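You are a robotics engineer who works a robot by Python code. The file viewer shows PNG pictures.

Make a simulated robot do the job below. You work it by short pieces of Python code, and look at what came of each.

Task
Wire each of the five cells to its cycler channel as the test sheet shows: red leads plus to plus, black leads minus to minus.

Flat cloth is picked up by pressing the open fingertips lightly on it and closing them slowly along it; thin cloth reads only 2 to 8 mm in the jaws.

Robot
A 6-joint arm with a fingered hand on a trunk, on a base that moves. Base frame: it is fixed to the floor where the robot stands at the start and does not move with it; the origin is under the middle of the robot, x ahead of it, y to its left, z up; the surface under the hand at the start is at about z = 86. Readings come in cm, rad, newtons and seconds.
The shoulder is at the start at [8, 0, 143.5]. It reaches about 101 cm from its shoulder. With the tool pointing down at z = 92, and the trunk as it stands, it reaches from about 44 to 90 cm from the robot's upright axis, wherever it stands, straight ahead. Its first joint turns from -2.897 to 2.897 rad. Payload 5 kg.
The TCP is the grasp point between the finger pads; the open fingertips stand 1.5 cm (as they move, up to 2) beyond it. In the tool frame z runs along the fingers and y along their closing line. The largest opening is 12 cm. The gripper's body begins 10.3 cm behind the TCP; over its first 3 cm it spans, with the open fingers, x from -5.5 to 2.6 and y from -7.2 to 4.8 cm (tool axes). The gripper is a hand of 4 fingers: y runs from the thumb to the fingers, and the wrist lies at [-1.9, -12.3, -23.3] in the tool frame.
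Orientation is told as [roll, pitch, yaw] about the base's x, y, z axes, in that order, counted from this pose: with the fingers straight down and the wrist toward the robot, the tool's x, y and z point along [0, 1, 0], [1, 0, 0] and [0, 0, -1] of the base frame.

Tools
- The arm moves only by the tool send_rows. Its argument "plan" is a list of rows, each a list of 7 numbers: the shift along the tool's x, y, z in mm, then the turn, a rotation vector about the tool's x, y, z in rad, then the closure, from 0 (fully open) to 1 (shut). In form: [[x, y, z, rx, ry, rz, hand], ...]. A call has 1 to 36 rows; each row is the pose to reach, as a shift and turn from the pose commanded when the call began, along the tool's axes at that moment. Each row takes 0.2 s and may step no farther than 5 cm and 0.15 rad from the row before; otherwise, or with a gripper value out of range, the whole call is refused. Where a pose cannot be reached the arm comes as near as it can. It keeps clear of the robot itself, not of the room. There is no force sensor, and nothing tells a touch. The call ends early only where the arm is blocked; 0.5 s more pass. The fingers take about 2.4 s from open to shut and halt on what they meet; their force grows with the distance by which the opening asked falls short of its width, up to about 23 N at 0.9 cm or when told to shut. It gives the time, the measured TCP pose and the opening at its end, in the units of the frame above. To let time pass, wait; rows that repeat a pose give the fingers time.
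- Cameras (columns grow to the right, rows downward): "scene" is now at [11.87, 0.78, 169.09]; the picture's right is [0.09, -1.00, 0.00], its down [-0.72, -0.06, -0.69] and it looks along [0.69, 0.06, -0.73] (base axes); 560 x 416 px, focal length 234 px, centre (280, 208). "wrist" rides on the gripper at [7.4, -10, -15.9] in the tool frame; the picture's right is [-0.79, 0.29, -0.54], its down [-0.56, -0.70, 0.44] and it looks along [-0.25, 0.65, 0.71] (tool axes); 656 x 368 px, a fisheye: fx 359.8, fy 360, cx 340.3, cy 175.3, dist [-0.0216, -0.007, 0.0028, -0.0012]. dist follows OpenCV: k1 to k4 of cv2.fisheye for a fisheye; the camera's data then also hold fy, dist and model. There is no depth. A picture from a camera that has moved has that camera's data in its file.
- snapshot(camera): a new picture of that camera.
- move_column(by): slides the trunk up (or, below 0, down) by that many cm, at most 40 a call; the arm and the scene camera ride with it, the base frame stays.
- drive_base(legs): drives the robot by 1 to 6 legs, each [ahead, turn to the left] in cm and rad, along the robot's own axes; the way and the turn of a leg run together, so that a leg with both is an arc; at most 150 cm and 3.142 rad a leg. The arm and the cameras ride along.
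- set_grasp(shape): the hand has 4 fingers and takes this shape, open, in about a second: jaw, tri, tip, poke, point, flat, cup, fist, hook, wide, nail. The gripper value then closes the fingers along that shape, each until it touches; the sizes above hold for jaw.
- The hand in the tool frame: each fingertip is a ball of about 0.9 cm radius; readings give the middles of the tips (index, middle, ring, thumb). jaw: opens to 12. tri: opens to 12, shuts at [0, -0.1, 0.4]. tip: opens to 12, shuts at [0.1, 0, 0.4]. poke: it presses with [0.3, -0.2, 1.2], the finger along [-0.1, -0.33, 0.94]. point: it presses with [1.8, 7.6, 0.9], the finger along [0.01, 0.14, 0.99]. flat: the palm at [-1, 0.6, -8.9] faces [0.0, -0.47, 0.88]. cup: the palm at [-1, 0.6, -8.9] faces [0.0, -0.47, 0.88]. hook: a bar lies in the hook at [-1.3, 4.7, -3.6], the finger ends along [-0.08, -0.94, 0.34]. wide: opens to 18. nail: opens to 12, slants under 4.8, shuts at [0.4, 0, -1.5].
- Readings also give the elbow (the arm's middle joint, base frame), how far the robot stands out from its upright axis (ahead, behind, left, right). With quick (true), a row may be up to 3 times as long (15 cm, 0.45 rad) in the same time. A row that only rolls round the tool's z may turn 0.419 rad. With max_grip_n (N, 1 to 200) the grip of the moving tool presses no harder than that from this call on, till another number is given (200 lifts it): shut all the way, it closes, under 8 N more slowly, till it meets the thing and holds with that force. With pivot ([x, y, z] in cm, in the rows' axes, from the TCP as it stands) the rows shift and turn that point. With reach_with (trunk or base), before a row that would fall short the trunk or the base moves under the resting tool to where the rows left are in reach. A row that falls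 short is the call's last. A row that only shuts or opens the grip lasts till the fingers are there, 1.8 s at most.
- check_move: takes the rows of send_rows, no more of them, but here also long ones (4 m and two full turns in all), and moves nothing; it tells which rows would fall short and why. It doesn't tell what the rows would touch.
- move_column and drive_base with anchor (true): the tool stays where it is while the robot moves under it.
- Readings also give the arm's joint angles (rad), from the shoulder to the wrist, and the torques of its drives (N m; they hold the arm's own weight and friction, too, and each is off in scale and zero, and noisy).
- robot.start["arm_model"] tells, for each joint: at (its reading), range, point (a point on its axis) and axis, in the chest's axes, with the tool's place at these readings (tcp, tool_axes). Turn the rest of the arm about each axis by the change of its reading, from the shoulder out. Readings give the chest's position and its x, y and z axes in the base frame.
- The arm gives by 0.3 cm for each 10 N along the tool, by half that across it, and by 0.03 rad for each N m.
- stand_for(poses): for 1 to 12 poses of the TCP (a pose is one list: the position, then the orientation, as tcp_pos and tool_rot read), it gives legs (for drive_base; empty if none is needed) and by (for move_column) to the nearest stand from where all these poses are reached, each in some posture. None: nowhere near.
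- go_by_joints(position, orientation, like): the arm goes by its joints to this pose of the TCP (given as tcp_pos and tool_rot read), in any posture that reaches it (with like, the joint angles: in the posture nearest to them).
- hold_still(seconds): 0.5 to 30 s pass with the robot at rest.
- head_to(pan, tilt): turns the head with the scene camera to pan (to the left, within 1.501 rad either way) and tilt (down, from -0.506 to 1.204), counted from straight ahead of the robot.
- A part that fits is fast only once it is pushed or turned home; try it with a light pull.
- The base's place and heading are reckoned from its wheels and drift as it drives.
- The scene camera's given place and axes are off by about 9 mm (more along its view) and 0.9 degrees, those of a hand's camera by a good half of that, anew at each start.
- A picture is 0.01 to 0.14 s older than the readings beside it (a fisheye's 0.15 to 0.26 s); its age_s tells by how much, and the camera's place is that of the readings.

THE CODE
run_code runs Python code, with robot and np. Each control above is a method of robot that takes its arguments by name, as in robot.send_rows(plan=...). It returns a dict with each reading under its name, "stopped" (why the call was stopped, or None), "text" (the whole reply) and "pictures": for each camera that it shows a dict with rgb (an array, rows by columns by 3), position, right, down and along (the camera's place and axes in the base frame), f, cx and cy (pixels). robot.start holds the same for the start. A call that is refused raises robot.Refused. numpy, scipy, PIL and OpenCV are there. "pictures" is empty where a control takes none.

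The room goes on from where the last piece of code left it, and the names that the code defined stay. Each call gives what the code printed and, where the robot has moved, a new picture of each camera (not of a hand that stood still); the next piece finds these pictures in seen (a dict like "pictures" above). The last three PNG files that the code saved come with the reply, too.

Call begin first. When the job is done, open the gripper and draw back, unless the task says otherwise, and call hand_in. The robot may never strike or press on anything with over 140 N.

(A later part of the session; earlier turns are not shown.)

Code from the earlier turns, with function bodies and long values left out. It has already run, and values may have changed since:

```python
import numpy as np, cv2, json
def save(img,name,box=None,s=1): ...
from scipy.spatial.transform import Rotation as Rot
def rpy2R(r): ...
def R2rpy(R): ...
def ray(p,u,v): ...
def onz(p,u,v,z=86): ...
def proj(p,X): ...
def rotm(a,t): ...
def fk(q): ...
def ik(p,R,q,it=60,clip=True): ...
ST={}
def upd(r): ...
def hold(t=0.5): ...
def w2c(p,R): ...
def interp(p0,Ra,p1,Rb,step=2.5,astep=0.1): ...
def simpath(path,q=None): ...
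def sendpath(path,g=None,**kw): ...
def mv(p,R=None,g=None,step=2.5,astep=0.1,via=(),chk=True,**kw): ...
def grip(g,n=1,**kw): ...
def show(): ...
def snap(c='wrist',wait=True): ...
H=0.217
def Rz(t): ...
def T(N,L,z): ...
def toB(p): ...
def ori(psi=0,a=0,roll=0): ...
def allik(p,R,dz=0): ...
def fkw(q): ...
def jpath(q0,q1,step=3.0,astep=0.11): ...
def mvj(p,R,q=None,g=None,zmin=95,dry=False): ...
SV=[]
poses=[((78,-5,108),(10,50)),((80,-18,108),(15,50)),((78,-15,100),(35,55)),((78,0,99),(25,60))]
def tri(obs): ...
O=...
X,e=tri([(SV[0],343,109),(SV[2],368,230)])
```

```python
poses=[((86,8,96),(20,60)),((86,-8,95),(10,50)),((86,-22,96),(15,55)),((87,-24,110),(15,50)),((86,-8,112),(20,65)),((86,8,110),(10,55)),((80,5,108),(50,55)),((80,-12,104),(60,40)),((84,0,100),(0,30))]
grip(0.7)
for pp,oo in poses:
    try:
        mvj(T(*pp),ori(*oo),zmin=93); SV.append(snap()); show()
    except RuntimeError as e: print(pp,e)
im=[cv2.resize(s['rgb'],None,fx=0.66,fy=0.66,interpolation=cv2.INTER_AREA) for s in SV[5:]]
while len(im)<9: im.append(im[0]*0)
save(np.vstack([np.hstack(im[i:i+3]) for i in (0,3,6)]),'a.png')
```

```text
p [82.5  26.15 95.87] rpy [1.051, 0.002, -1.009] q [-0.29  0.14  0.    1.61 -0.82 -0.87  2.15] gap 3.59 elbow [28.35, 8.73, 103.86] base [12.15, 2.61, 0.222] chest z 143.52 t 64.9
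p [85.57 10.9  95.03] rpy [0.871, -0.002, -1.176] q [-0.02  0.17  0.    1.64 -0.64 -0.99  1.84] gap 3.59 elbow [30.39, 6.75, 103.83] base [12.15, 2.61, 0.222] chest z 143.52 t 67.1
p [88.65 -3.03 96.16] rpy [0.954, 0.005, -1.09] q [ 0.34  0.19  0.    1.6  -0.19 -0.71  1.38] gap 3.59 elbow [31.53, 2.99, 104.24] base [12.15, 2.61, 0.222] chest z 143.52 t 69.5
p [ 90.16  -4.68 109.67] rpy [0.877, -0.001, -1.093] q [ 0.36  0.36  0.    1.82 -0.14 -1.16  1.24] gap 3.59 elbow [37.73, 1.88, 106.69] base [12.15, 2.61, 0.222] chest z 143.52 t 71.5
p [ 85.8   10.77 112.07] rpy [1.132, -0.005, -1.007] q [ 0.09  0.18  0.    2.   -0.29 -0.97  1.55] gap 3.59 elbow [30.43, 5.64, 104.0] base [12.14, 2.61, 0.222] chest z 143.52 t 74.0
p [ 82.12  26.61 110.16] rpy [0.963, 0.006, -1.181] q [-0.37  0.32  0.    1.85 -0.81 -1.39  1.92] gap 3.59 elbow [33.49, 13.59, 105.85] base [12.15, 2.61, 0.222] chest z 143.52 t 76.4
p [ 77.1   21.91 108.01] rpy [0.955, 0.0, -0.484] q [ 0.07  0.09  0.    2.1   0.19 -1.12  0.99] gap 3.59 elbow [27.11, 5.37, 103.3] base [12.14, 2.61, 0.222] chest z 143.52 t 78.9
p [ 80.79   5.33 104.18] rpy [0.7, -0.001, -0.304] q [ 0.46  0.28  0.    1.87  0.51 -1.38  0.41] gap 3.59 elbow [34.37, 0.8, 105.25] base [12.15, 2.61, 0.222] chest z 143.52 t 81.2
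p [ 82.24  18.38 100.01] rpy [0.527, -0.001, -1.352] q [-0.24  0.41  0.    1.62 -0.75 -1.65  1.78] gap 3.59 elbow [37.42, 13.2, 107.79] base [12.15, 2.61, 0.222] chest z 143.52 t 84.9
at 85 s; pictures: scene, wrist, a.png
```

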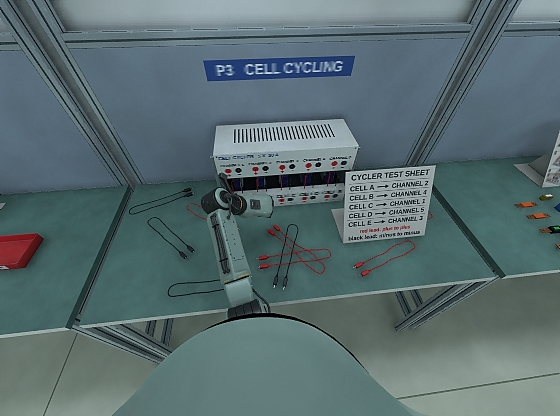

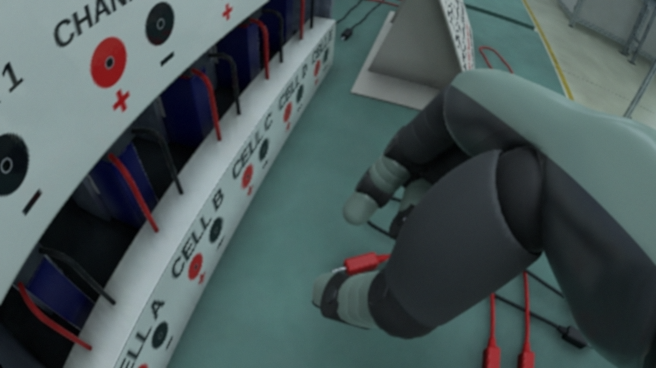

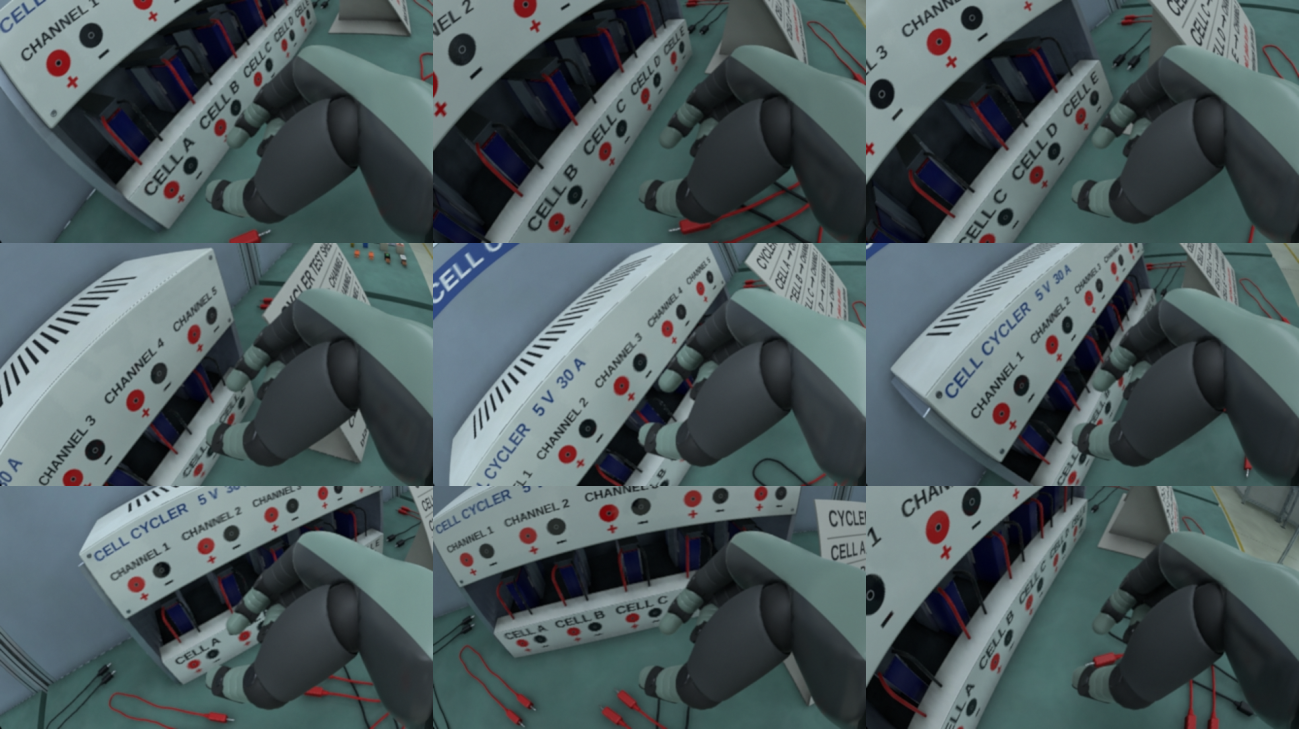

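```python
from scipy.optimize import least_squares
from scipy import ndimage as ndi
CY=dict(N=96.4,L=-12.05,z=90.5,yaw=0.0,pitch=10.8,sep=4.0,dz=19.6)
NAMES=[c+s for c in 'ABCDE12345' for s in '+-']
def sock(n,C=None):
    C=C or CY
    i='ABCDE12345'.index(n[0]); l=(2-i%5)*C['pitch']+(C['sep']/2 if n[1]=='+' else -C['sep']/2)
    return T(C['N'],C['L'],C['z']+(C['dz'] if i>=5 else 0))+Rz(H+C['yaw'])@np.array([0,l,0])
def rect(p,c,ex,ey,w,h,res):
    xs=np.arange(-w/2,w/2+1e-6,res); ys=np.arange(-h/2,h/2+1e-6,res)
    X=c+xs[None,:,None]*ex+ys[:,None,None]*ey
    uv=proj(p,X.reshape(-1,3)).reshape(len(ys),len(xs),2).astype(np.float32)
    return cv2.remap(p['rgb'],uv[...,0],uv[...,1],cv2.INTER_CUBIC),uv
def sockpatch(p,n,w=5,res=0.05):
    return rect(p,sock(n),-Rz(H+CY['yaw'])[:,1],np.array([0,0,-1.]),w,w,res)
rows=[]
for i,ns in [(5,['1+','1-','A+','A-','B+','B-']),(13,['2+','2-','B+','B-','C+','C-']),(7,['4+','3-','D+','D-','E+','E-']),(8,['4+','4-','5+','5-','3+','3-'])]:
    rows.append(np.hstack([sockpatch(SV[i],n)[0] for n in ns]))
save(np.vstack(rows),'a.png',None,2)
```

```text
at 85 s; pictures: a.png
```

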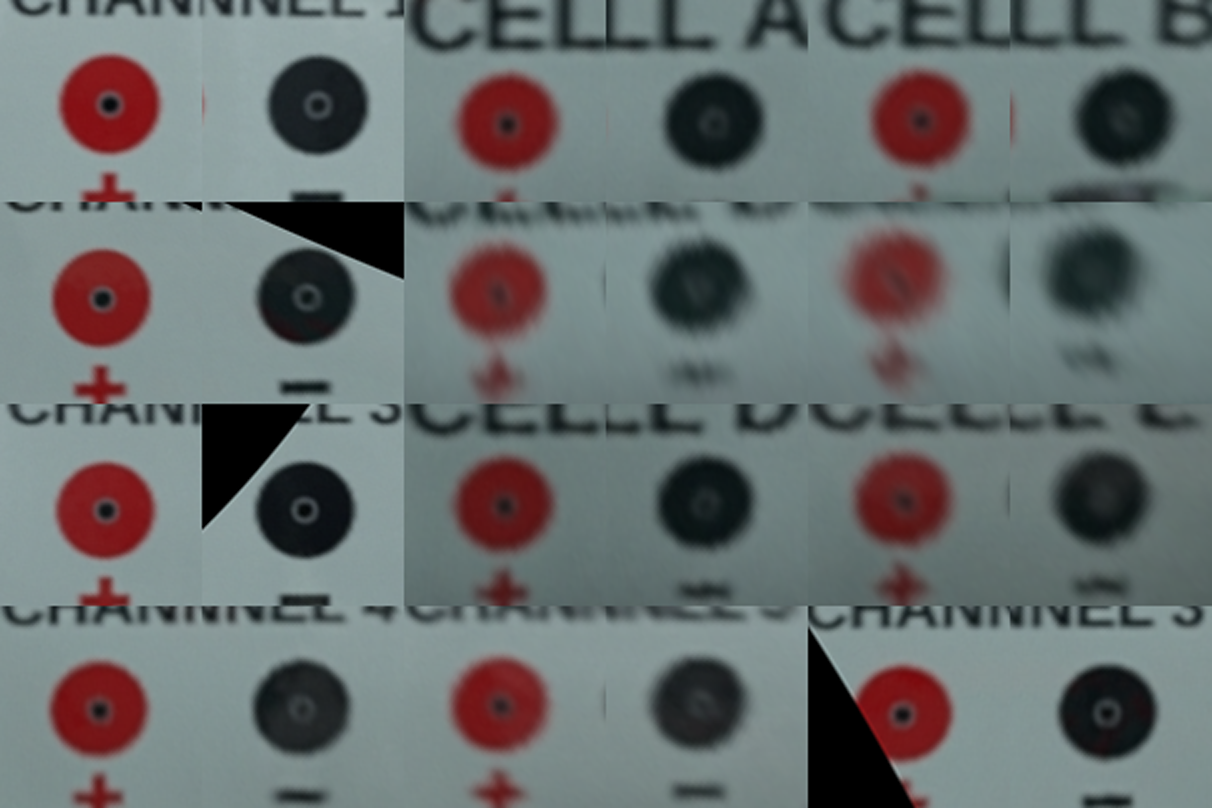

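```python
def detsock(p,n,w=5.0,res=0.05):
    c=sock(n)
    if (c-p['position'])@p['along']<3: return None
    im,uv=sockpatch(p,n,w,res); Hh,Ww=p['rgb'].shape[:2]
    valid=(uv[...,0]>2)&(uv[...,0]<Ww-3)&(uv[...,1]>2)&(uv[...,1]<Hh-3)
    if valid.mean()<0.5: return None
    g=im[...,1].astype(float); hi=np.percentile(g[valid],75); lo=np.percentile(g[valid],8)
    if hi-lo<30: return None
    m=(g<(hi+lo)/2)|~valid
    m=ndi.binary_fill_holes(m); lab,k=ndi.label(m); best=None
    for j in range(1,k+1):
        mm=lab==j; A=mm.sum()*res**2
        if not 3.7<A<5.4 or (mm&~valid).any(): continue
        yy,xx=np.nonzero(mm); cx,cy=xx.mean(),yy.mean(); rr=np.hypot(xx-cx,yy-cy).max()*res
        if rr>1.45: continue
        col=im[mm].mean(0); red=col[0]>col[1]*1.5
        if red!=(n[1]=='+'): continue
        X=c+(cx*res-w/2)*(-Rz(H+CY['yaw'])[:,1])+(cy*res-w/2)*np.array([0,0,-1.])
        best=proj(p,X)[0]
    return best
# nominal mount
Mp=np.mean([s['tR'].T@(s['position']-s['tp']) for s in SV],0)
MR=Rot.from_matrix([s['tR'].T@np.array([s['right'],s['down'],s['along']]).T for s in SV]).mean().as_matrix()
print(Mp,MR.round(4))
def toolpose(s):
    # average of the TCP reading and the pose implied by the picture's own data
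    Rc=np.array([s['right0'],s['down0'],s['along0']]).T@MR.T
    R=Rot.from_matrix([Rc,s['tR']]).mean().as_matrix()
    return (s['tp']+s['position0']-Rc@Mp)/2,R
def keep(s):
    for k in ('position','right','down','along'): s.setdefault(k+'0',np.array(s[k]).copy())
for s in SV: keep(s)
DET=[{n:d for n in NAMES if (d:=detsock(s,n)) is not None} for s in SV]
print([len(d) for d in DET])
def setcam(s,cal,d=np.zeros(6)):
    p,R=toolpose(s); p=p+d[:3]; R=Rot.from_rotvec(d[3:]).as_matrix()@R
    Rc=R@MR@Rot.from_rotvec(cal[3:6]).as_matrix()
    s['position']=p+R@(Mp+cal[:3]); s['right'],s['down'],s['along']=Rc.T
    s['p']=p; s['R']=R
    return s
KEYS=['N','L','z','yaw','pitch','sep','dz']
def resid(x,views,dets):
    C=dict(zip(KEYS,x[6:13])); out=[x[:3]/0.5,x[3:6]/0.01]
    for i,(s,d) in enumerate(zip(views,dets)):
        dd=x[13+6*i:19+6*i]; setcam(s,x[:6],dd)
        out+= [dd[:3]/0.06,dd[3:]/0.002]
        if d: out.append(((proj(s,[sock(n,C) for n in d])-np.array(list(d.values())))/0.25).ravel())
    return np.concatenate(out)
x0=np.r_[np.zeros(6),[CY[k] for k in KEYS],np.zeros(6*len(SV))]
sol=least_squares(resid,x0,args=(SV,DET),loss='soft_l1',x_scale='jac')
x=sol.x; sd=np.sqrt(np.diag(np.linalg.inv(sol.jac.T@sol.jac)))
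print(x[:13].round(4)); print(sd[:13].round(4)); print(x[13:].reshape(-1,6).round(3))
CAL=x[:6].copy(); CY=dict(zip(KEYS,x[6:13])); resid(x,SV,DET)
print([np.abs(proj(s,[sock(n) for n in d])-np.array(list(d.values()))).mean().round(2) for s,d in zip(SV,DET)])
```

```text
[  7.39788147 -10.0309922  -15.9521545 ] [[-0.7896 -0.5593 -0.2522]
 [ 0.2879 -0.7008  0.6527]
 [-0.5418  0.4428  0.7144]]
[18, 18, 14, 13, 15, 12, 9, 8, 7, 8, 9, 8, 14, 8]
[ 9.42000e-02 -5.49000e-02  1.00140e+00 -4.80000e-03  7.30000e-03
 -1.00000e-02  9.67403e+01 -1.17245e+01  8.98431e+01  1.74000e-02
  1.07916e+01  4.01270e+00  1.94622e+01]
[0.1048 0.0714 0.0998 0.0009 0.0013 0.0011 0.0664 0.0656 0.134  0.0015
 0.0177 0.0079 0.034 ]
[[-0.007 -0.031  0.002  0.001  0.001  0.   ]
 [ 0.013 -0.048  0.04  -0.    -0.001 -0.001]
 [-0.02  -0.07   0.007  0.     0.001 -0.   ]
 [-0.062 -0.015  0.01   0.    -0.     0.   ]
 [ 0.047 -0.026 -0.064  0.001 -0.    -0.   ]
 [-0.002  0.048 -0.045 -0.     0.001 -0.   ]
 [ 0.008  0.024  0.062  0.    -0.     0.   ]
 [-0.013  0.056  0.043 -0.001 -0.001  0.   ]
 [ 0.022  0.01   0.025  0.    -0.    -0.001]
 [-0.019  0.022 -0.055 -0.     0.001  0.   ]
 [ 0.01   0.059 -0.013 -0.    -0.001 -0.   ]
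 [ 0.018  0.012 -0.018 -0.001  0.     0.   ]
 [-0.011  0.001  0.039  0.    -0.     0.001]
 [ 0.009 -0.051 -0.045 -0.     0.001 -0.   ]]
[np.float64(0.04), np.float64(0.05), np.float64(0.05), np.float64(0.06), np.float64(0.04), np.float64(0.05), np.float64(0.04), np.float64(0.04), np.float64(0.05), np.float64(0.05), np.float64(0.04), np.float64(0.04), np.float64(0.06), np.float64(0.07)]
at 85 s; pictures: none, as the robot has not moved
```

```python
_snap=snap
def snap(c='wrist',wait=True):
    s=_snap(c,wait)
    if c=='wrist': keep(s); setcam(s,CAL)
    return s
def ortho(p,N,L,w,h,res,z=86.7):
    return rect(p,T(N,L,z),-Rz(H)[:,1],-Rz(H)[:,0],w,h,res)[0]
def grid(im,N,L,w,h,res,st=5):
    im=im.copy()
    for l in np.arange(np.ceil((L-w/2)/st)*st,L+w/2,st):
        x=int(round((L+w/2-l)/res)); cv2.line(im,(x,0),(x,8),(255,255,0),1); cv2.putText(im,f'{l:.0f}',(x-8,20),0,0.4,(255,255,0),1)
        for n in np.arange(np.ceil((N-h/2)/st)*st,N+h/2,st):
            cv2.circle(im,(x,int(round((N+h/2-n)/res))),1,(255,255,0),-1)
    for n in np.arange(np.ceil((N-h/2)/st)*st,N+h/2,st):
        y=int(round((N+h/2-n)/res)); cv2.putText(im,f'{n:.0f}',(2,y+4),0,0.4,(255,255,0),1)
    return im
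def draw(p,pts,s=3,box=None,col=(255,255,0),rad=None):
    x0,y0,x1,y1=box or (0,0,p['rgb'].shape[1],p['rgb'].shape[0])
    im=cv2.resize(p['rgb'][y0:y1,x0:x1],None,fx=s,fy=s,interpolation=cv2.INTER_CUBIC)
    for X in pts:
        u,v=(proj(p,X)[0]-[x0,y0]+0.5)*s-0.5
        r=2 if rad is None else int(rad/np.linalg.norm(X-p['position'])*p['f']*s)
        cv2.circle(im,(int(round(u)),int(round(v))),r,col,1)
    return im
s=SV[-1]
save(draw(s,[s['p']+s['R']@t for t in s['tips'][[0,3]]],4,(280,150,440,330),rad=0.9),'a.png')
print(toB(onz(seen['scene'],233,229)))
mvj(T(78,15,95),ori(-10,15),zmin=93); A1=snap()
mvj(T(76,5,95),ori(60,30),zmin=93); A2=snap()
save(np.hstack([grid(ortho(A,86,17,24,24,0.04),86,17,24,24,0.04,2) for A in (A1,A2)]),'b.png')
save(np.hstack([A1['rgb'],A2['rgb']]),'c.png')
```

```text
[86.24719748 13.44005579 86.        ]
q1 [ 0.01  0.06  0.    1.96  0.06 -1.21  0.69] tcp range [76.  5. 90.] [79. 15. 95.] elbow zmin 103.0
Traceback (most recent call last):
  File "code13", line 30, in <module>
    mvj(T(76,5,95),ori(60,30),zmin=93); A2=snap()
    ~~~^^^^^^^^^^^^^^^^^^^^^^^^^^^^^^^
  File "code7", line 19, in mvj
    raise RuntimeError('too low')
RuntimeError: too low
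at 87 s; pictures: scene, wrist, a.png
```

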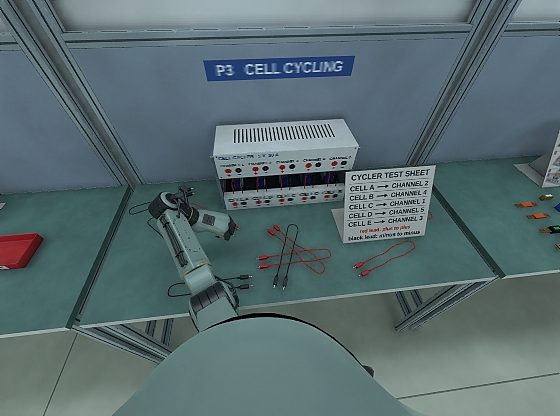

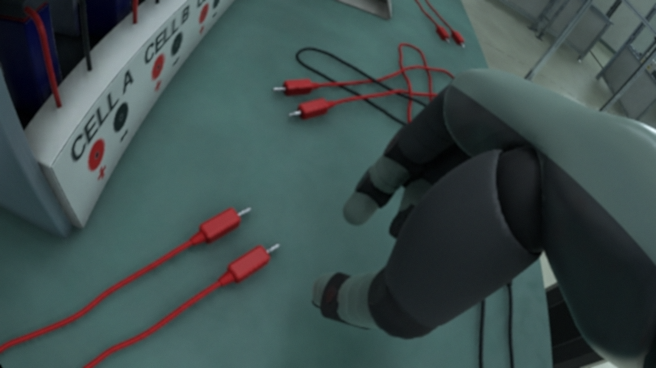

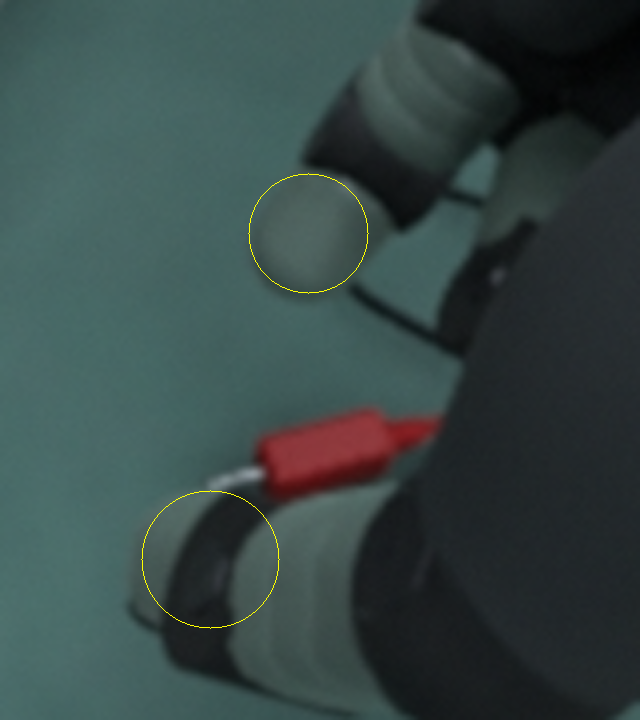

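```python
mv(T(76,5,95),ori(50,30)); A2=snap()
mv(T(80,14,92),ori(25,10)); A3=snap(); show()
save(np.hstack([grid(ortho(A,86,15,16,16,0.04),86,15,16,16,0.04,2) for A in (A1,A2,A3)]),'b.png')
def crop(p,X,hw=60,s=4):
    u,v=proj(p,X)[0].round().astype(int); 
    im=cv2.copyMakeBorder(p['rgb'],200,200,200,200,cv2.BORDER_CONSTANT)[v-hw+200:v+hw+200,u-hw+200:u+hw+200]
    print('crop origin',u-hw,v-hw,'scale',s)
    return cv2.resize(im,None,fx=s,fy=s,interpolation=cv2.INTER_CUBIC)
save(np.hstack([crop(A,T(85.5,14.5,86.7),55) for A in (A1,A2,A3)]),'c.png')
```

```text
p [75.17 31.19 92.03] rpy [0.176, -0.006, -0.918] q [-0.44  0.43  0.    1.44 -0.66 -1.67  1.5 ] gap 3.59 elbow [36.3, 17.09, 108.45] base [12.15, 2.61, 0.222] chest z 143.6 t 92.6
crop origin 159 199 scale 4
crop origin 134 172 scale 4
crop origin 206 160 scale 4
at 93 s; pictures: scene, wrist, b.png, c.png
```

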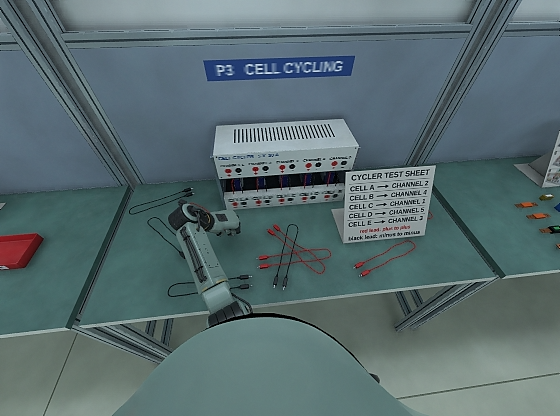

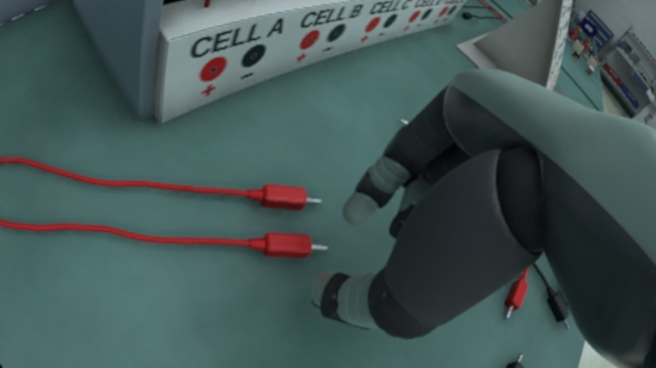

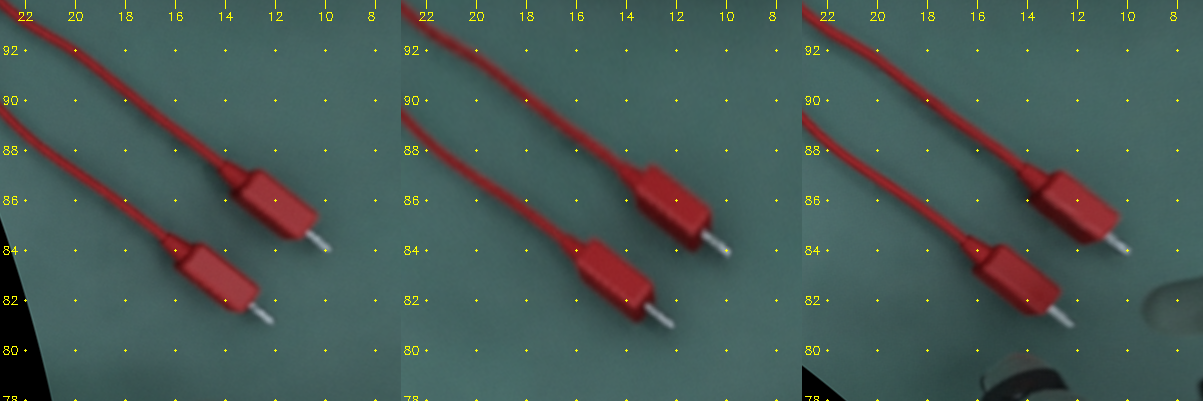

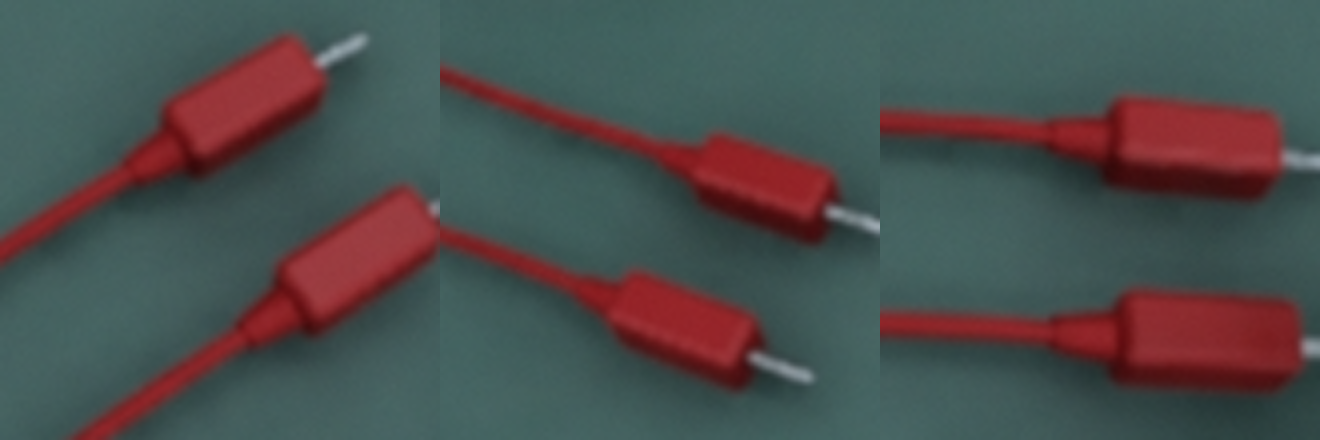

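```python
mv(T(80,-5,102),ori(0,40)); 
mv(T(86,-20,102),ori(-5,35)); B1=snap()
mv(T(80,-22,118),ori(-10,35)); B2=snap()
mv(T(86,-38,124),ori(-20,40)); B3=snap(); show()
save(B1['rgb'],'a.png',None,2); save(B2['rgb'],'b.png',None,2); save(B3['rgb'],'c.png',None,2)
```

```text
p [ 92.29 -18.73 124.2 ] rpy [0.703, 0.002, -1.704] q [ 0.37  0.82  0.    1.57 -0.64 -1.66  1.49] gap 3.59 elbow [52.03, -0.32, 118.69] base [12.15, 2.61, 0.222] chest z 143.49 t 102.1
at 102 s; pictures: scene, wrist, a.png, b.png, c.png
```

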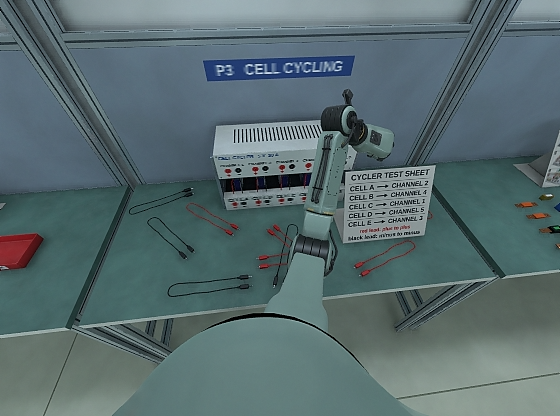

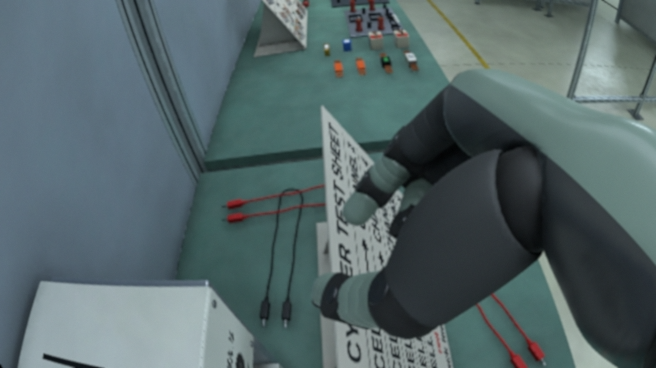

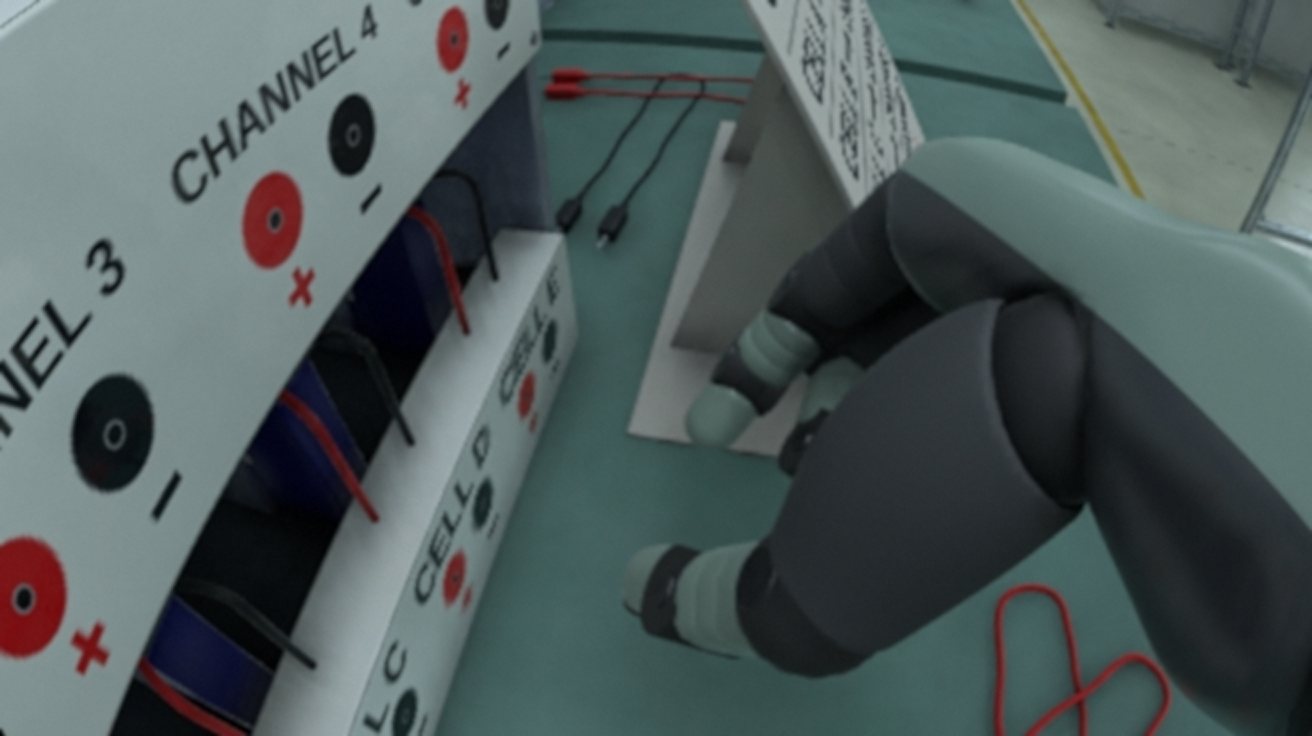

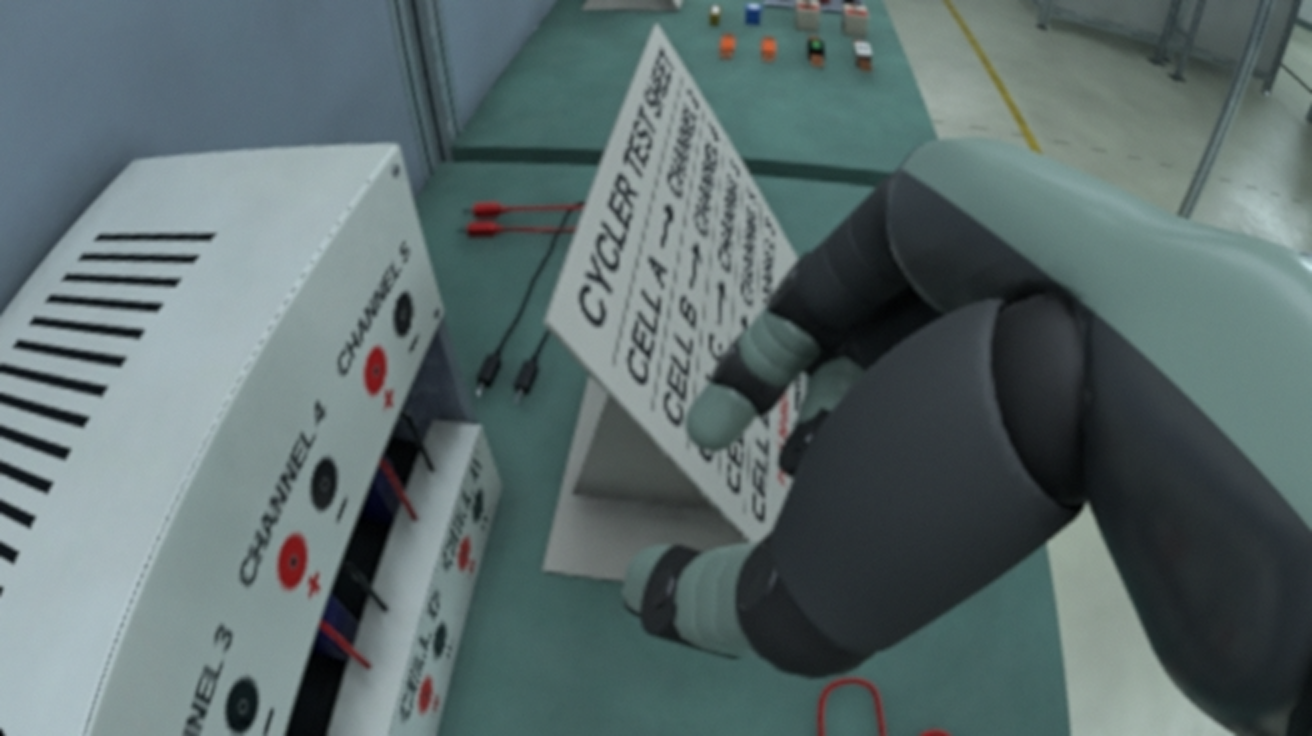

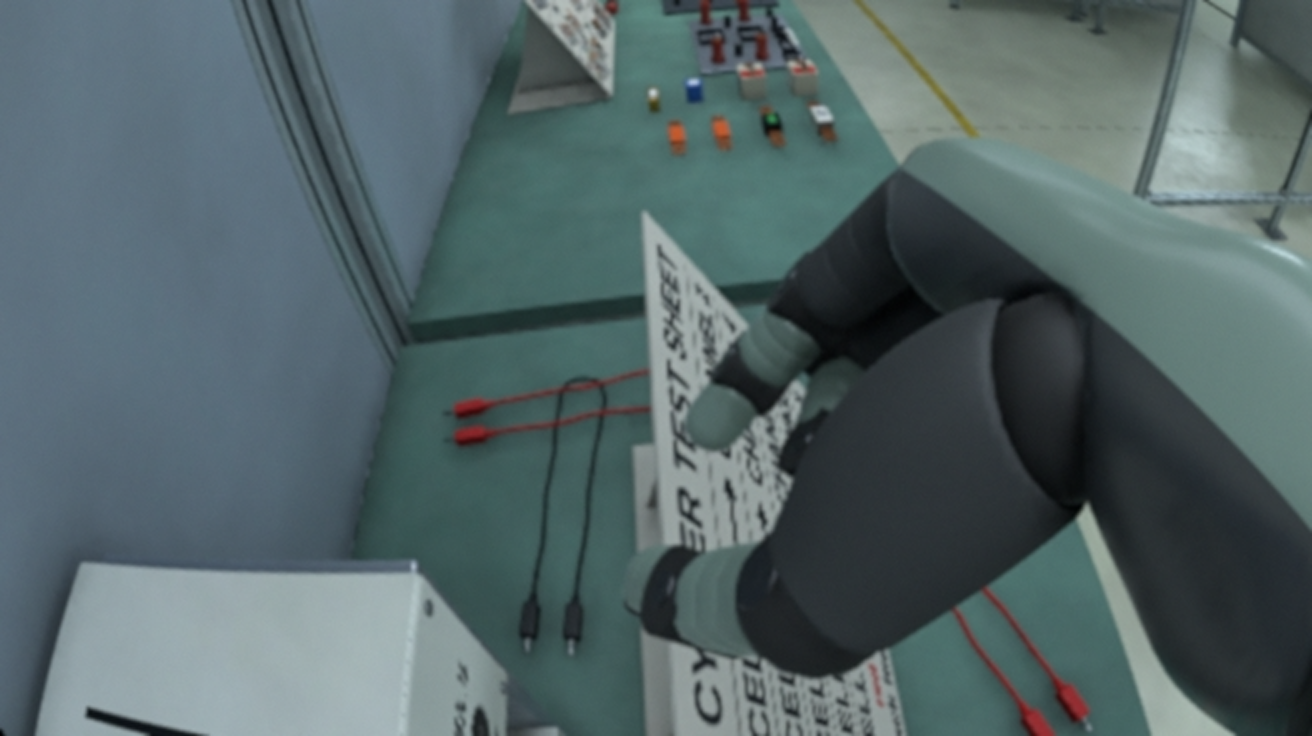

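```python
def t2(lst):
    X,e=tri([(p,u/2-0.25,v/2-0.25) for p,u,v in lst]); return toB(X).round(1),e
print('foot back-left',t2([(B1,628,433),(B2,543,570),(SV[0],685,219)]))
print('rib back bottom',t2([(B1,672,345),(B2,573,493),(SV[0],712,181)]))
print('board top right',t2([(B2,657,24),(B3,644,211)]))
print('board top left',t2([(B2,547,323),(SV[2],700,86)]))
print('foot back-right',t2([(B1,723,121),(B3,634,446)]))
print('cyc top right',t2([(B2,397,144),(B3,413,563)]), 'back',t2([(B2,134,160),(B3,82,563)]))
print('black plugs',t2([(B2,479,394),(B3,528,651)]),t2([(B1,600,248),(B2,517,402),(B3,571,653)]))
print('red plugs',t2([(B2,486,209),(B3,470,407)]),t2([(B2,483,229),(B3,471,435)]))
print('wall',toB(onz(B3,400/2,346/2)),toB(onz(B3,355/2,555/2)))
sc=seen['scene']
for n,(u,v) in dict(sheet_bl=(343,243),sheet_br=(425,236),foot=(332,209)).items(): print(n,toB(onz(sc,u,v)).round(1))
save(grid(ortho(sc,83,-15,170,70,0.125,86.3),83,-15,170,70,0.125,10),'a.png')
save(grid(ortho(B3,100,-65,50,40,0.07,86.5),100,-65,50,40,0.07,5),'b.png')
```

```text
foot back-left (array([ 92.1, -32.8,  86.2]), [np.float64(0.8), np.float64(0.3), np.float64(0.7)])
rib back bottom (array([ 91.2, -39.9,  86.1]), [np.float64(0.2), np.float64(0.6), np.float64(0.3)])
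board top right (array([ 88.6, -69.1, 112.2]), [np.float64(0.1), np.float64(0.1)])
board top left (array([ 88. , -32.9, 112.3]), [np.float64(0.6), np.float64(0.7)])
foot back-right (array([ 92.7, -68.8,  86.1]), [np.float64(0.1), np.float64(0.1)])
cyc top right (array([ 97.8, -40.4, 116.8]), [np.float64(0.3), np.float64(0.3)]) back (array([118. , -39.3, 117.2]), [np.float64(0.3), np.float64(0.4)])
black plugs (array([101.8, -48.3,  86.5]), [np.float64(0.2), np.float64(0.2)]) (array([ 98.2, -48.2,  86.2]), [np.float64(0.3), np.float64(0.1), np.float64(0.2)])
red plugs (array([109.9, -75. ,  86.7]), [np.float64(0.4), np.float64(0.4)]) (array([109.3, -71.5,  86.5]), [np.float64(0.2), np.float64(0.2)])
wall [120.7827997  -86.21317327  86.        ] [119.82971892 -58.09194317  86.        ]
sheet_bl [ 74.4 -32.3  86. ]
sheet_br [ 74.3 -67.9  86. ]
foot [ 93.2 -32.3  86. ]
at 102 s; pictures: a.png, b.png
```

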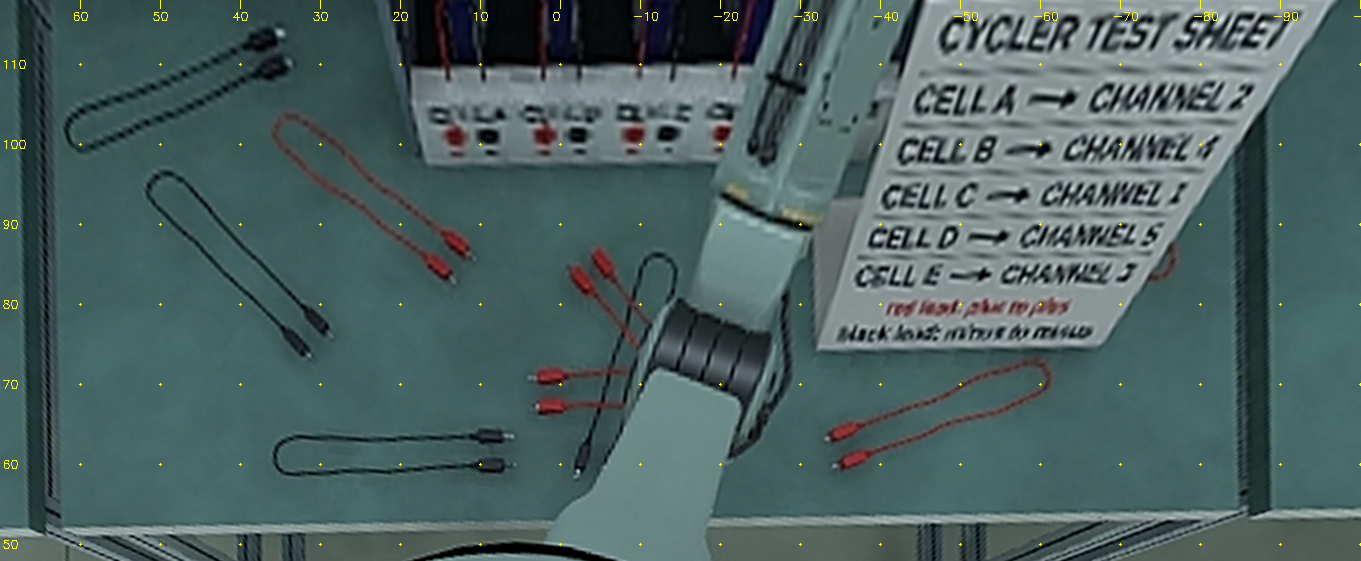

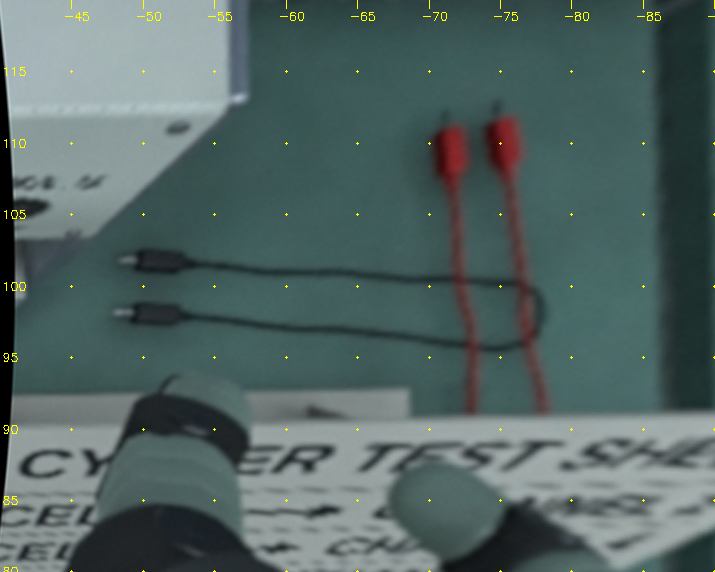

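```python
mv(T(76,-15,126),ori(0,45))
cam=seen['scene']['position']; 
Pv=T(58,-12,138); d=(Pv-cam)/np.linalg.norm(Pv-cam)
cands=[]
for sgn in (-1,1):
  for ang in range(0,360,30):
    y=sgn*d; z0=np.cross(y,[0,0,1.]); z0/=np.linalg.norm(z0); z=Rot.from_rotvec(y*np.radians(ang)).apply(z0); R=np.array([np.cross(y,z),y,z]).T
    for q in allik(Pv,R): cands.append((np.abs(q-ST['q']).max(),sgn,ang,q,R))
cands.sort(key=lambda c:c[0])
for c in cands[:10]: print(round(c[0],2),c[1],c[2],c[3].round(2))
```

```text
1.93 -1 180 [-0.15  0.53  0.    1.71 -2.56 -1.94  1.45]
1.94 -1 210 [-0.14  0.25  0.    1.88 -2.58 -1.61  1.83]
2.09 -1 240 [ 0.03  0.01  0.    2.01 -2.73 -1.28  2.37]
2.1 1 210 [ 1.03  0.25  0.    2.56  1.46 -1.63  2.09]
2.27 1 180 [ 0.99  0.6   0.    2.34  1.63 -2.    1.95]
3.04 -1 270 [ 0.36 -0.08  0.    2.05 -0.    1.11  0.05]
3.18 -1 0 [ 0.74  0.61  0.    1.66  2.54 -1.89 -1.46]
3.19 -1 300 [ 0.66  0.07  0.    1.98 -0.4   1.27  0.83]
3.21 -1 240 [ 0.03  0.01  0.    2.01  0.41  1.28 -0.77]
3.22 -1 330 [ 0.77  0.33  0.    1.84  2.58 -1.57 -1.81]
at 105 s; pictures: scene, wrist
```

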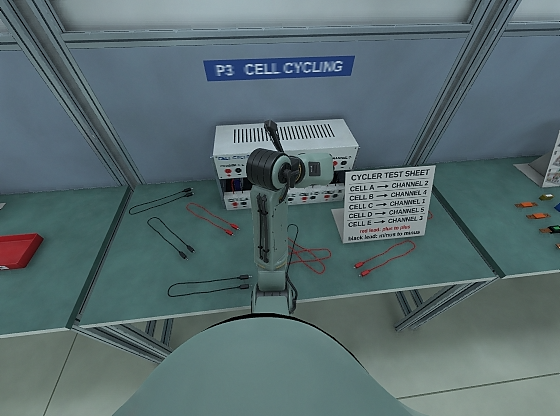

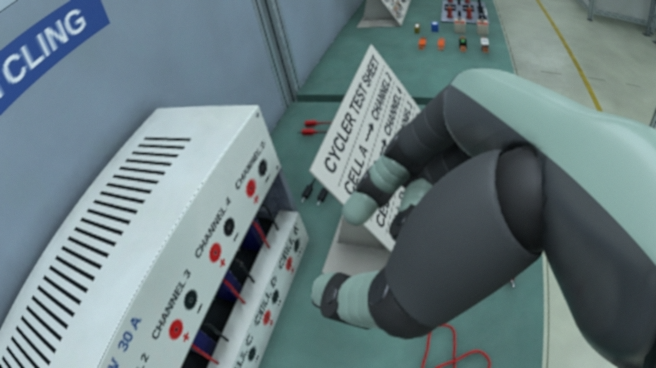

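```python
grip(0.88)
c=cands[1]; Pv2=Pv-d*8
mvj(Pv2,c[4],q=c[3],dry=True)
mvj(Pv2,c[4],q=c[3],zmin=115); show()
S=snap('scene')
im=rect(S,ST['p']+ST['R']@np.array([0,0,-9]),ST['R'][:,0],ST['R'][:,2],28,28,0.035)[0].copy()
def px(x,z): return int((x+14)/0.035),int((z+9+14)/0.035)
for t in ST['r']['fingertips']: cv2.circle(im,px(t[0],t[2]),int(0.9/0.035),(255,255,0),1)
for a in (30,45,60):
    a=np.radians(a); c0=np.array([0,0.45])+0.9*np.array([-np.sin(a),np.cos(a)]); e=np.array([np.cos(a),np.sin(a)])
    cv2.line(im,px(*(c0-15*e)),px(*(c0+3*e)),(0,255,255),1)
save(im,'a.png')
```

```text
q1 [-0.21  0.2   0.    2.13 -2.61 -1.46  1.69] tcp range [ 52. -23. 125.] [ 76. -10. 143.] elbow zmin 104.0
p [ 53.53   1.6  143.5 ] rpy [2.093, -0.712, 3.047] q [-0.21  0.21  0.    2.13 -2.61 -1.45  1.68] gap 1.25 elbow [31.2, 9.61, 104.55] base [12.15, 2.61, 0.222] chest z 143.51 t 110.7
at 111 s; pictures: scene, wrist, a.png
```

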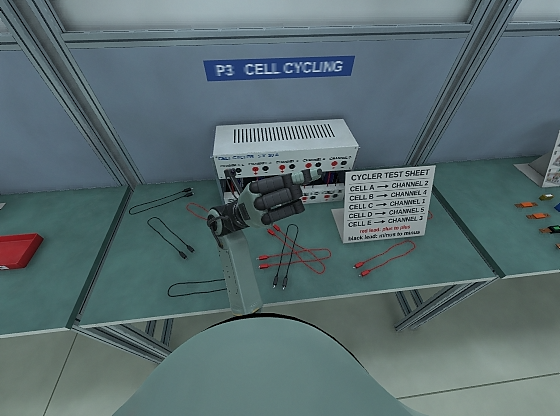

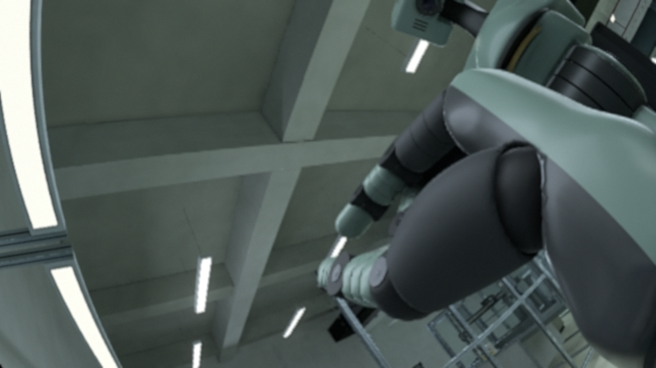

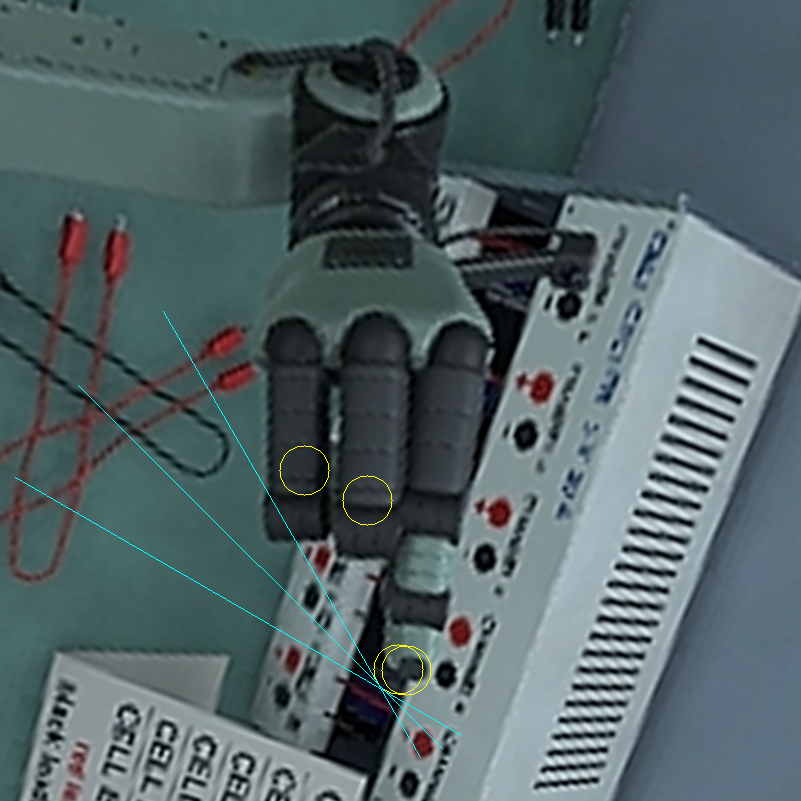

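```python
mvj(T(76,-10,122),ori(0,45),q=np.array([0.1,0.4,0,1.9,-0.6,-1.6,1.5]),zmin=115); show()
from scipy.special import erf
PD=dict(l=3.0,w=1.4,h=1.4,ch=0.12,pl=1.3,pr=0.19,cl=1.2,c0=0.45,c1=0.25,sig=0.9)
def polysd(P,uv):
    Hh=cv2.convexHull(P.astype(np.float32),returnPoints=False).ravel(); P=P[Hh]
    e=np.roll(P,-1,0)-P; ln=np.linalg.norm(e,axis=1); k=ln>1e-4; P=P[k]; n=np.stack([e[k,1],-e[k,0]],1)/ln[k,None]
    if ((P.mean(0)-P)*n).sum(1).mean()>0: n=-n
    return (uv@n.T-(P*n).sum(1)).max(1)
def plugpts(D):
    l,w,h,ch=D['l']/2,D['w']/2,D['h']/2,D['ch']
    box=np.array([[sx*(l-ch*(k!=0)),sy*(w-ch*(k!=1)),sz*(h-ch*(k!=2))] for sx in(-1,1) for sy in(-1,1) for sz in(-1,1) for k in range(3)])
    t=np.arange(12)*np.pi/6; cs=np.stack([0*t,np.cos(t),np.sin(t)],1)
    pin=np.vstack([cs*D['pr']+[l,0,0],cs*D['pr']+[l+D['pl']-0.12,0,0],cs*D['pr']*0.5+[l+D['pl'],0,0]])
    cone=np.vstack([cs*D['c0']+[-l,0,0],cs*D['c1']+[-l-D['cl'],0,0]])
    return box,pin,cone
def layers(s,c,R,uv,D=None):
    D=D or PD; box,pin,cone=plugpts(D); P=lambda X: proj(s,X@R.T+c)
    cov=lambda sd: 0.5*(1-erf(sd/D['sig']/1.414))
    sdb,sdp,sdc=polysd(P(box),uv),polysd(P(pin),uv),polysd(P(cone),uv)
    b,p,cn=cov(sdb),cov(sdp),cov(sdc)
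    v=R.T@(s['position']-c); l,w,h=D['l']/2,D['w']/2,D['h']/2; sg=np.sign(v); sg[sg==0]=1
    e=D['ch']*0.4
    # dividing lines between the visible faces
    corner=np.array([sg[0]*(l-e),sg[1]*(w-e),sg[2]*(h-e)])
    def side(A,B,ref):
        a,bb,r=P(np.array([A,B,ref])); n=np.array([bb[1]-a[1],a[0]-bb[0]]); n/=np.linalg.norm(n)+1e-9
        if (r-a)@n>0: n=-n
        return 0.5*(1-erf(((uv-a)@n)/(D['sig']*1.3)/1.414))
    top=side(corner,corner*[-1,1,1],corner*[1,-1,1])*side(corner,corner*[1,-1,1],corner*[-1,1,1]) if abs(v[2])>h else 0*b
    sd_=side(corner,corner*[1,1,-1],corner*[-1,1,1]) if abs(v[0])>l and abs(v[1])>w else (1+0*b if abs(v[0])<=l else 0*b)
    if v[0]>0: b=b*(1-p); cn=cn*(1-b)
    else: b=b*(1-cn); p=p*(1-b)
    A=np.stack([b*top,b*(1-top)*sd_,b*(1-top)*(1-sd_),p,cn],1)
    return A,np.minimum(sdb,np.minimum(sdp,sdc)),sdp
def roi(s,c,R,mask=None,m=5,back=0.5):
    box,pin,cone=plugpts(PD); U=proj(s,np.vstack([box,pin,cone])@R.T+c)
    Hh,Ww=s['rgb'].shape[:2]
    x0,y0=np.maximum((U.min(0)-m-2).astype(int),0); x1,y1=np.minimum((U.max(0)+m+3).astype(int),[Ww,Hh])
    uu,vv=np.meshgrid(np.arange(x0,x1),np.arange(y0,y1)); uv=np.stack([uu.ravel(),vv.ravel()],1).astype(float)
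    _,sd,_=layers(s,c,R,uv); k=sd<m
    a,b=proj(s,[c-R[:,0]*(PD['l']/2+back),c]); k&=((uv-a)@(b-a))>0
    if mask is not None: k&=~mask[uv[:,1].astype(int),uv[:,0].astype(int)]
    uv=uv[k]; return uv,s['rgb'][uv[:,1].astype(int),uv[:,0].astype(int)].astype(float)
def imres(s,c,R,uv,I,D=None,w=None):
    A,sd,_=layers(s,c,R,uv,D); bg=1-A.sum(1); x=(uv-uv.mean(0))/30
    B=np.column_stack([A,A[:,0]*x[:,0],A[:,0]*x[:,1],bg,bg*x[:,0],bg*x[:,1],bg*x[:,0]**2,bg*x[:,1]**2,bg*x[:,0]*x[:,1]])
    W=np.ones(len(uv)) if w is None else w
    co=np.linalg.solve((B.T*W)@B+1e-2*np.eye(B.shape[1]),(B.T*W)@I)
    return (I-B@co)
def flatR(psi): return Rz(H+np.radians(psi))
def overlay(s,c,R,sc=6,hw=50,hh=36,mask=None):
    u,v=proj(s,c+R[:,0]*0.5)[0].round().astype(int); x0,y0=u-hw,v-hh
    src=s['rgb'].copy()
    if mask is not None: src[mask,2]=np.minimum(255,src[mask,2].astype(int)+35)
    im=cv2.copyMakeBorder(src,200,200,200,200,cv2.BORDER_CONSTANT)[y0+200:y0+200+2*hh,x0+200:x0+200+2*hw]
    im=cv2.resize(im,None,fx=sc,fy=sc,interpolation=cv2.INTER_CUBIC)
    im=(255*(im/255.)**0.75).astype(np.uint8)
    for X in plugpts(PD):
        U=(proj(s,X@R.T+c)-[x0,y0]+0.5)*sc-0.5
        cv2.polylines(im,[(cv2.convexHull(U.astype(np.float32))*16).astype(np.int32)],True,(255,255,0),1,cv2.LINE_AA,4)
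    return im
# multi-view calibration of the plug's sizes
init=[(85.8,11.95,-127),(82.85,14.3,-127)]; views=[A1,A2,A3]
DK=['l','w','h','ch','pl','pr','c0','sig']
x=np.r_[[PD[k] for k in DK],86.65,np.ravel(init),np.zeros(6)]
for it in range(3):
    RO=[[roi(s,T(x[9+3*j],x[10+3*j],x[8]),flatR(x[11+3*j])) for j in range(2)] for s in views]
    def f(x):
        D=dict(PD); D.update(zip(DK,x[:8])); out=[x[15:]/0.06*30]
        for i,s in enumerate(views):
            for j in range(2):
                out.append(imres(s,T(x[9+3*j]+x[15+2*i],x[10+3*j]+x[16+2*i],x[8]),flatR(x[11+3*j]),*RO[i][j],D).ravel())
        return np.concatenate(out)
    so=least_squares(f,x,diff_step=None,x_scale=np.r_[[.1]*9,[.1,.1,2]*2,[.1]*6],max_nfev=25); x=so.x
    print(x.round(3),np.sqrt(np.mean(so.fun**2)))
PD.update(zip(DK,x[:8]))
save(np.vstack([np.hstack([overlay(s,T(x[9+3*j]+x[15+2*i],x[10+3*j]+x[16+2*i],x[8]),flatR(x[11+3*j]),4) for i,s in enumerate(views)]) for j in range(2)]),'a.png')
```

```text
p [ 76.35   6.46 121.98] rpy [0.781, -0.006, -1.356] q [-0.06  0.42  0.    2.29 -0.73 -1.86  1.37] gap 1.25 elbow [39.04, 9.65, 107.88] base [12.15, 2.61, 0.222] chest z 143.51 t 115.4
[ 3.14400e+00  1.39000e+00  1.16000e+00  1.85000e-01  1.28600e+00
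  8.70000e-02  3.94000e-01  1.27800e+00  8.65840e+01  8.57430e+01
  1.20870e+01 -1.28098e+02  8.28370e+01  1.43790e+01 -1.28282e+02
  6.70000e-02 -6.00000e-02 -2.90000e-02  3.00000e-02 -3.80000e-02
  3.00000e-02] 4.508709881177501
[ 3.14200e+00  1.38900e+00  1.15500e+00  1.86000e-01  1.28800e+00
  9.20000e-02  3.94000e-01  1.27300e+00  8.65850e+01  8.57430e+01
  1.20860e+01 -1.28116e+02  8.28360e+01  1.43780e+01 -1.28290e+02
  6.70000e-02 -6.00000e-02 -2.90000e-02  2.90000e-02 -3.80000e-02
  3.10000e-02] 4.605146532878773
[ 3.14200e+00  1.39000e+00  1.15500e+00  1.86000e-01  1.28800e+00
  9.20000e-02  3.93000e-01  1.27200e+00  8.65850e+01  8.57430e+01
  1.20860e+01 -1.28117e+02  8.28360e+01  1.43780e+01 -1.28289e+02
  6.70000e-02 -6.00000e-02 -2.90000e-02  2.90000e-02 -3.80000e-02
  3.10000e-02] 4.603969364184372
at 115 s; pictures: scene, wrist, a.png
```

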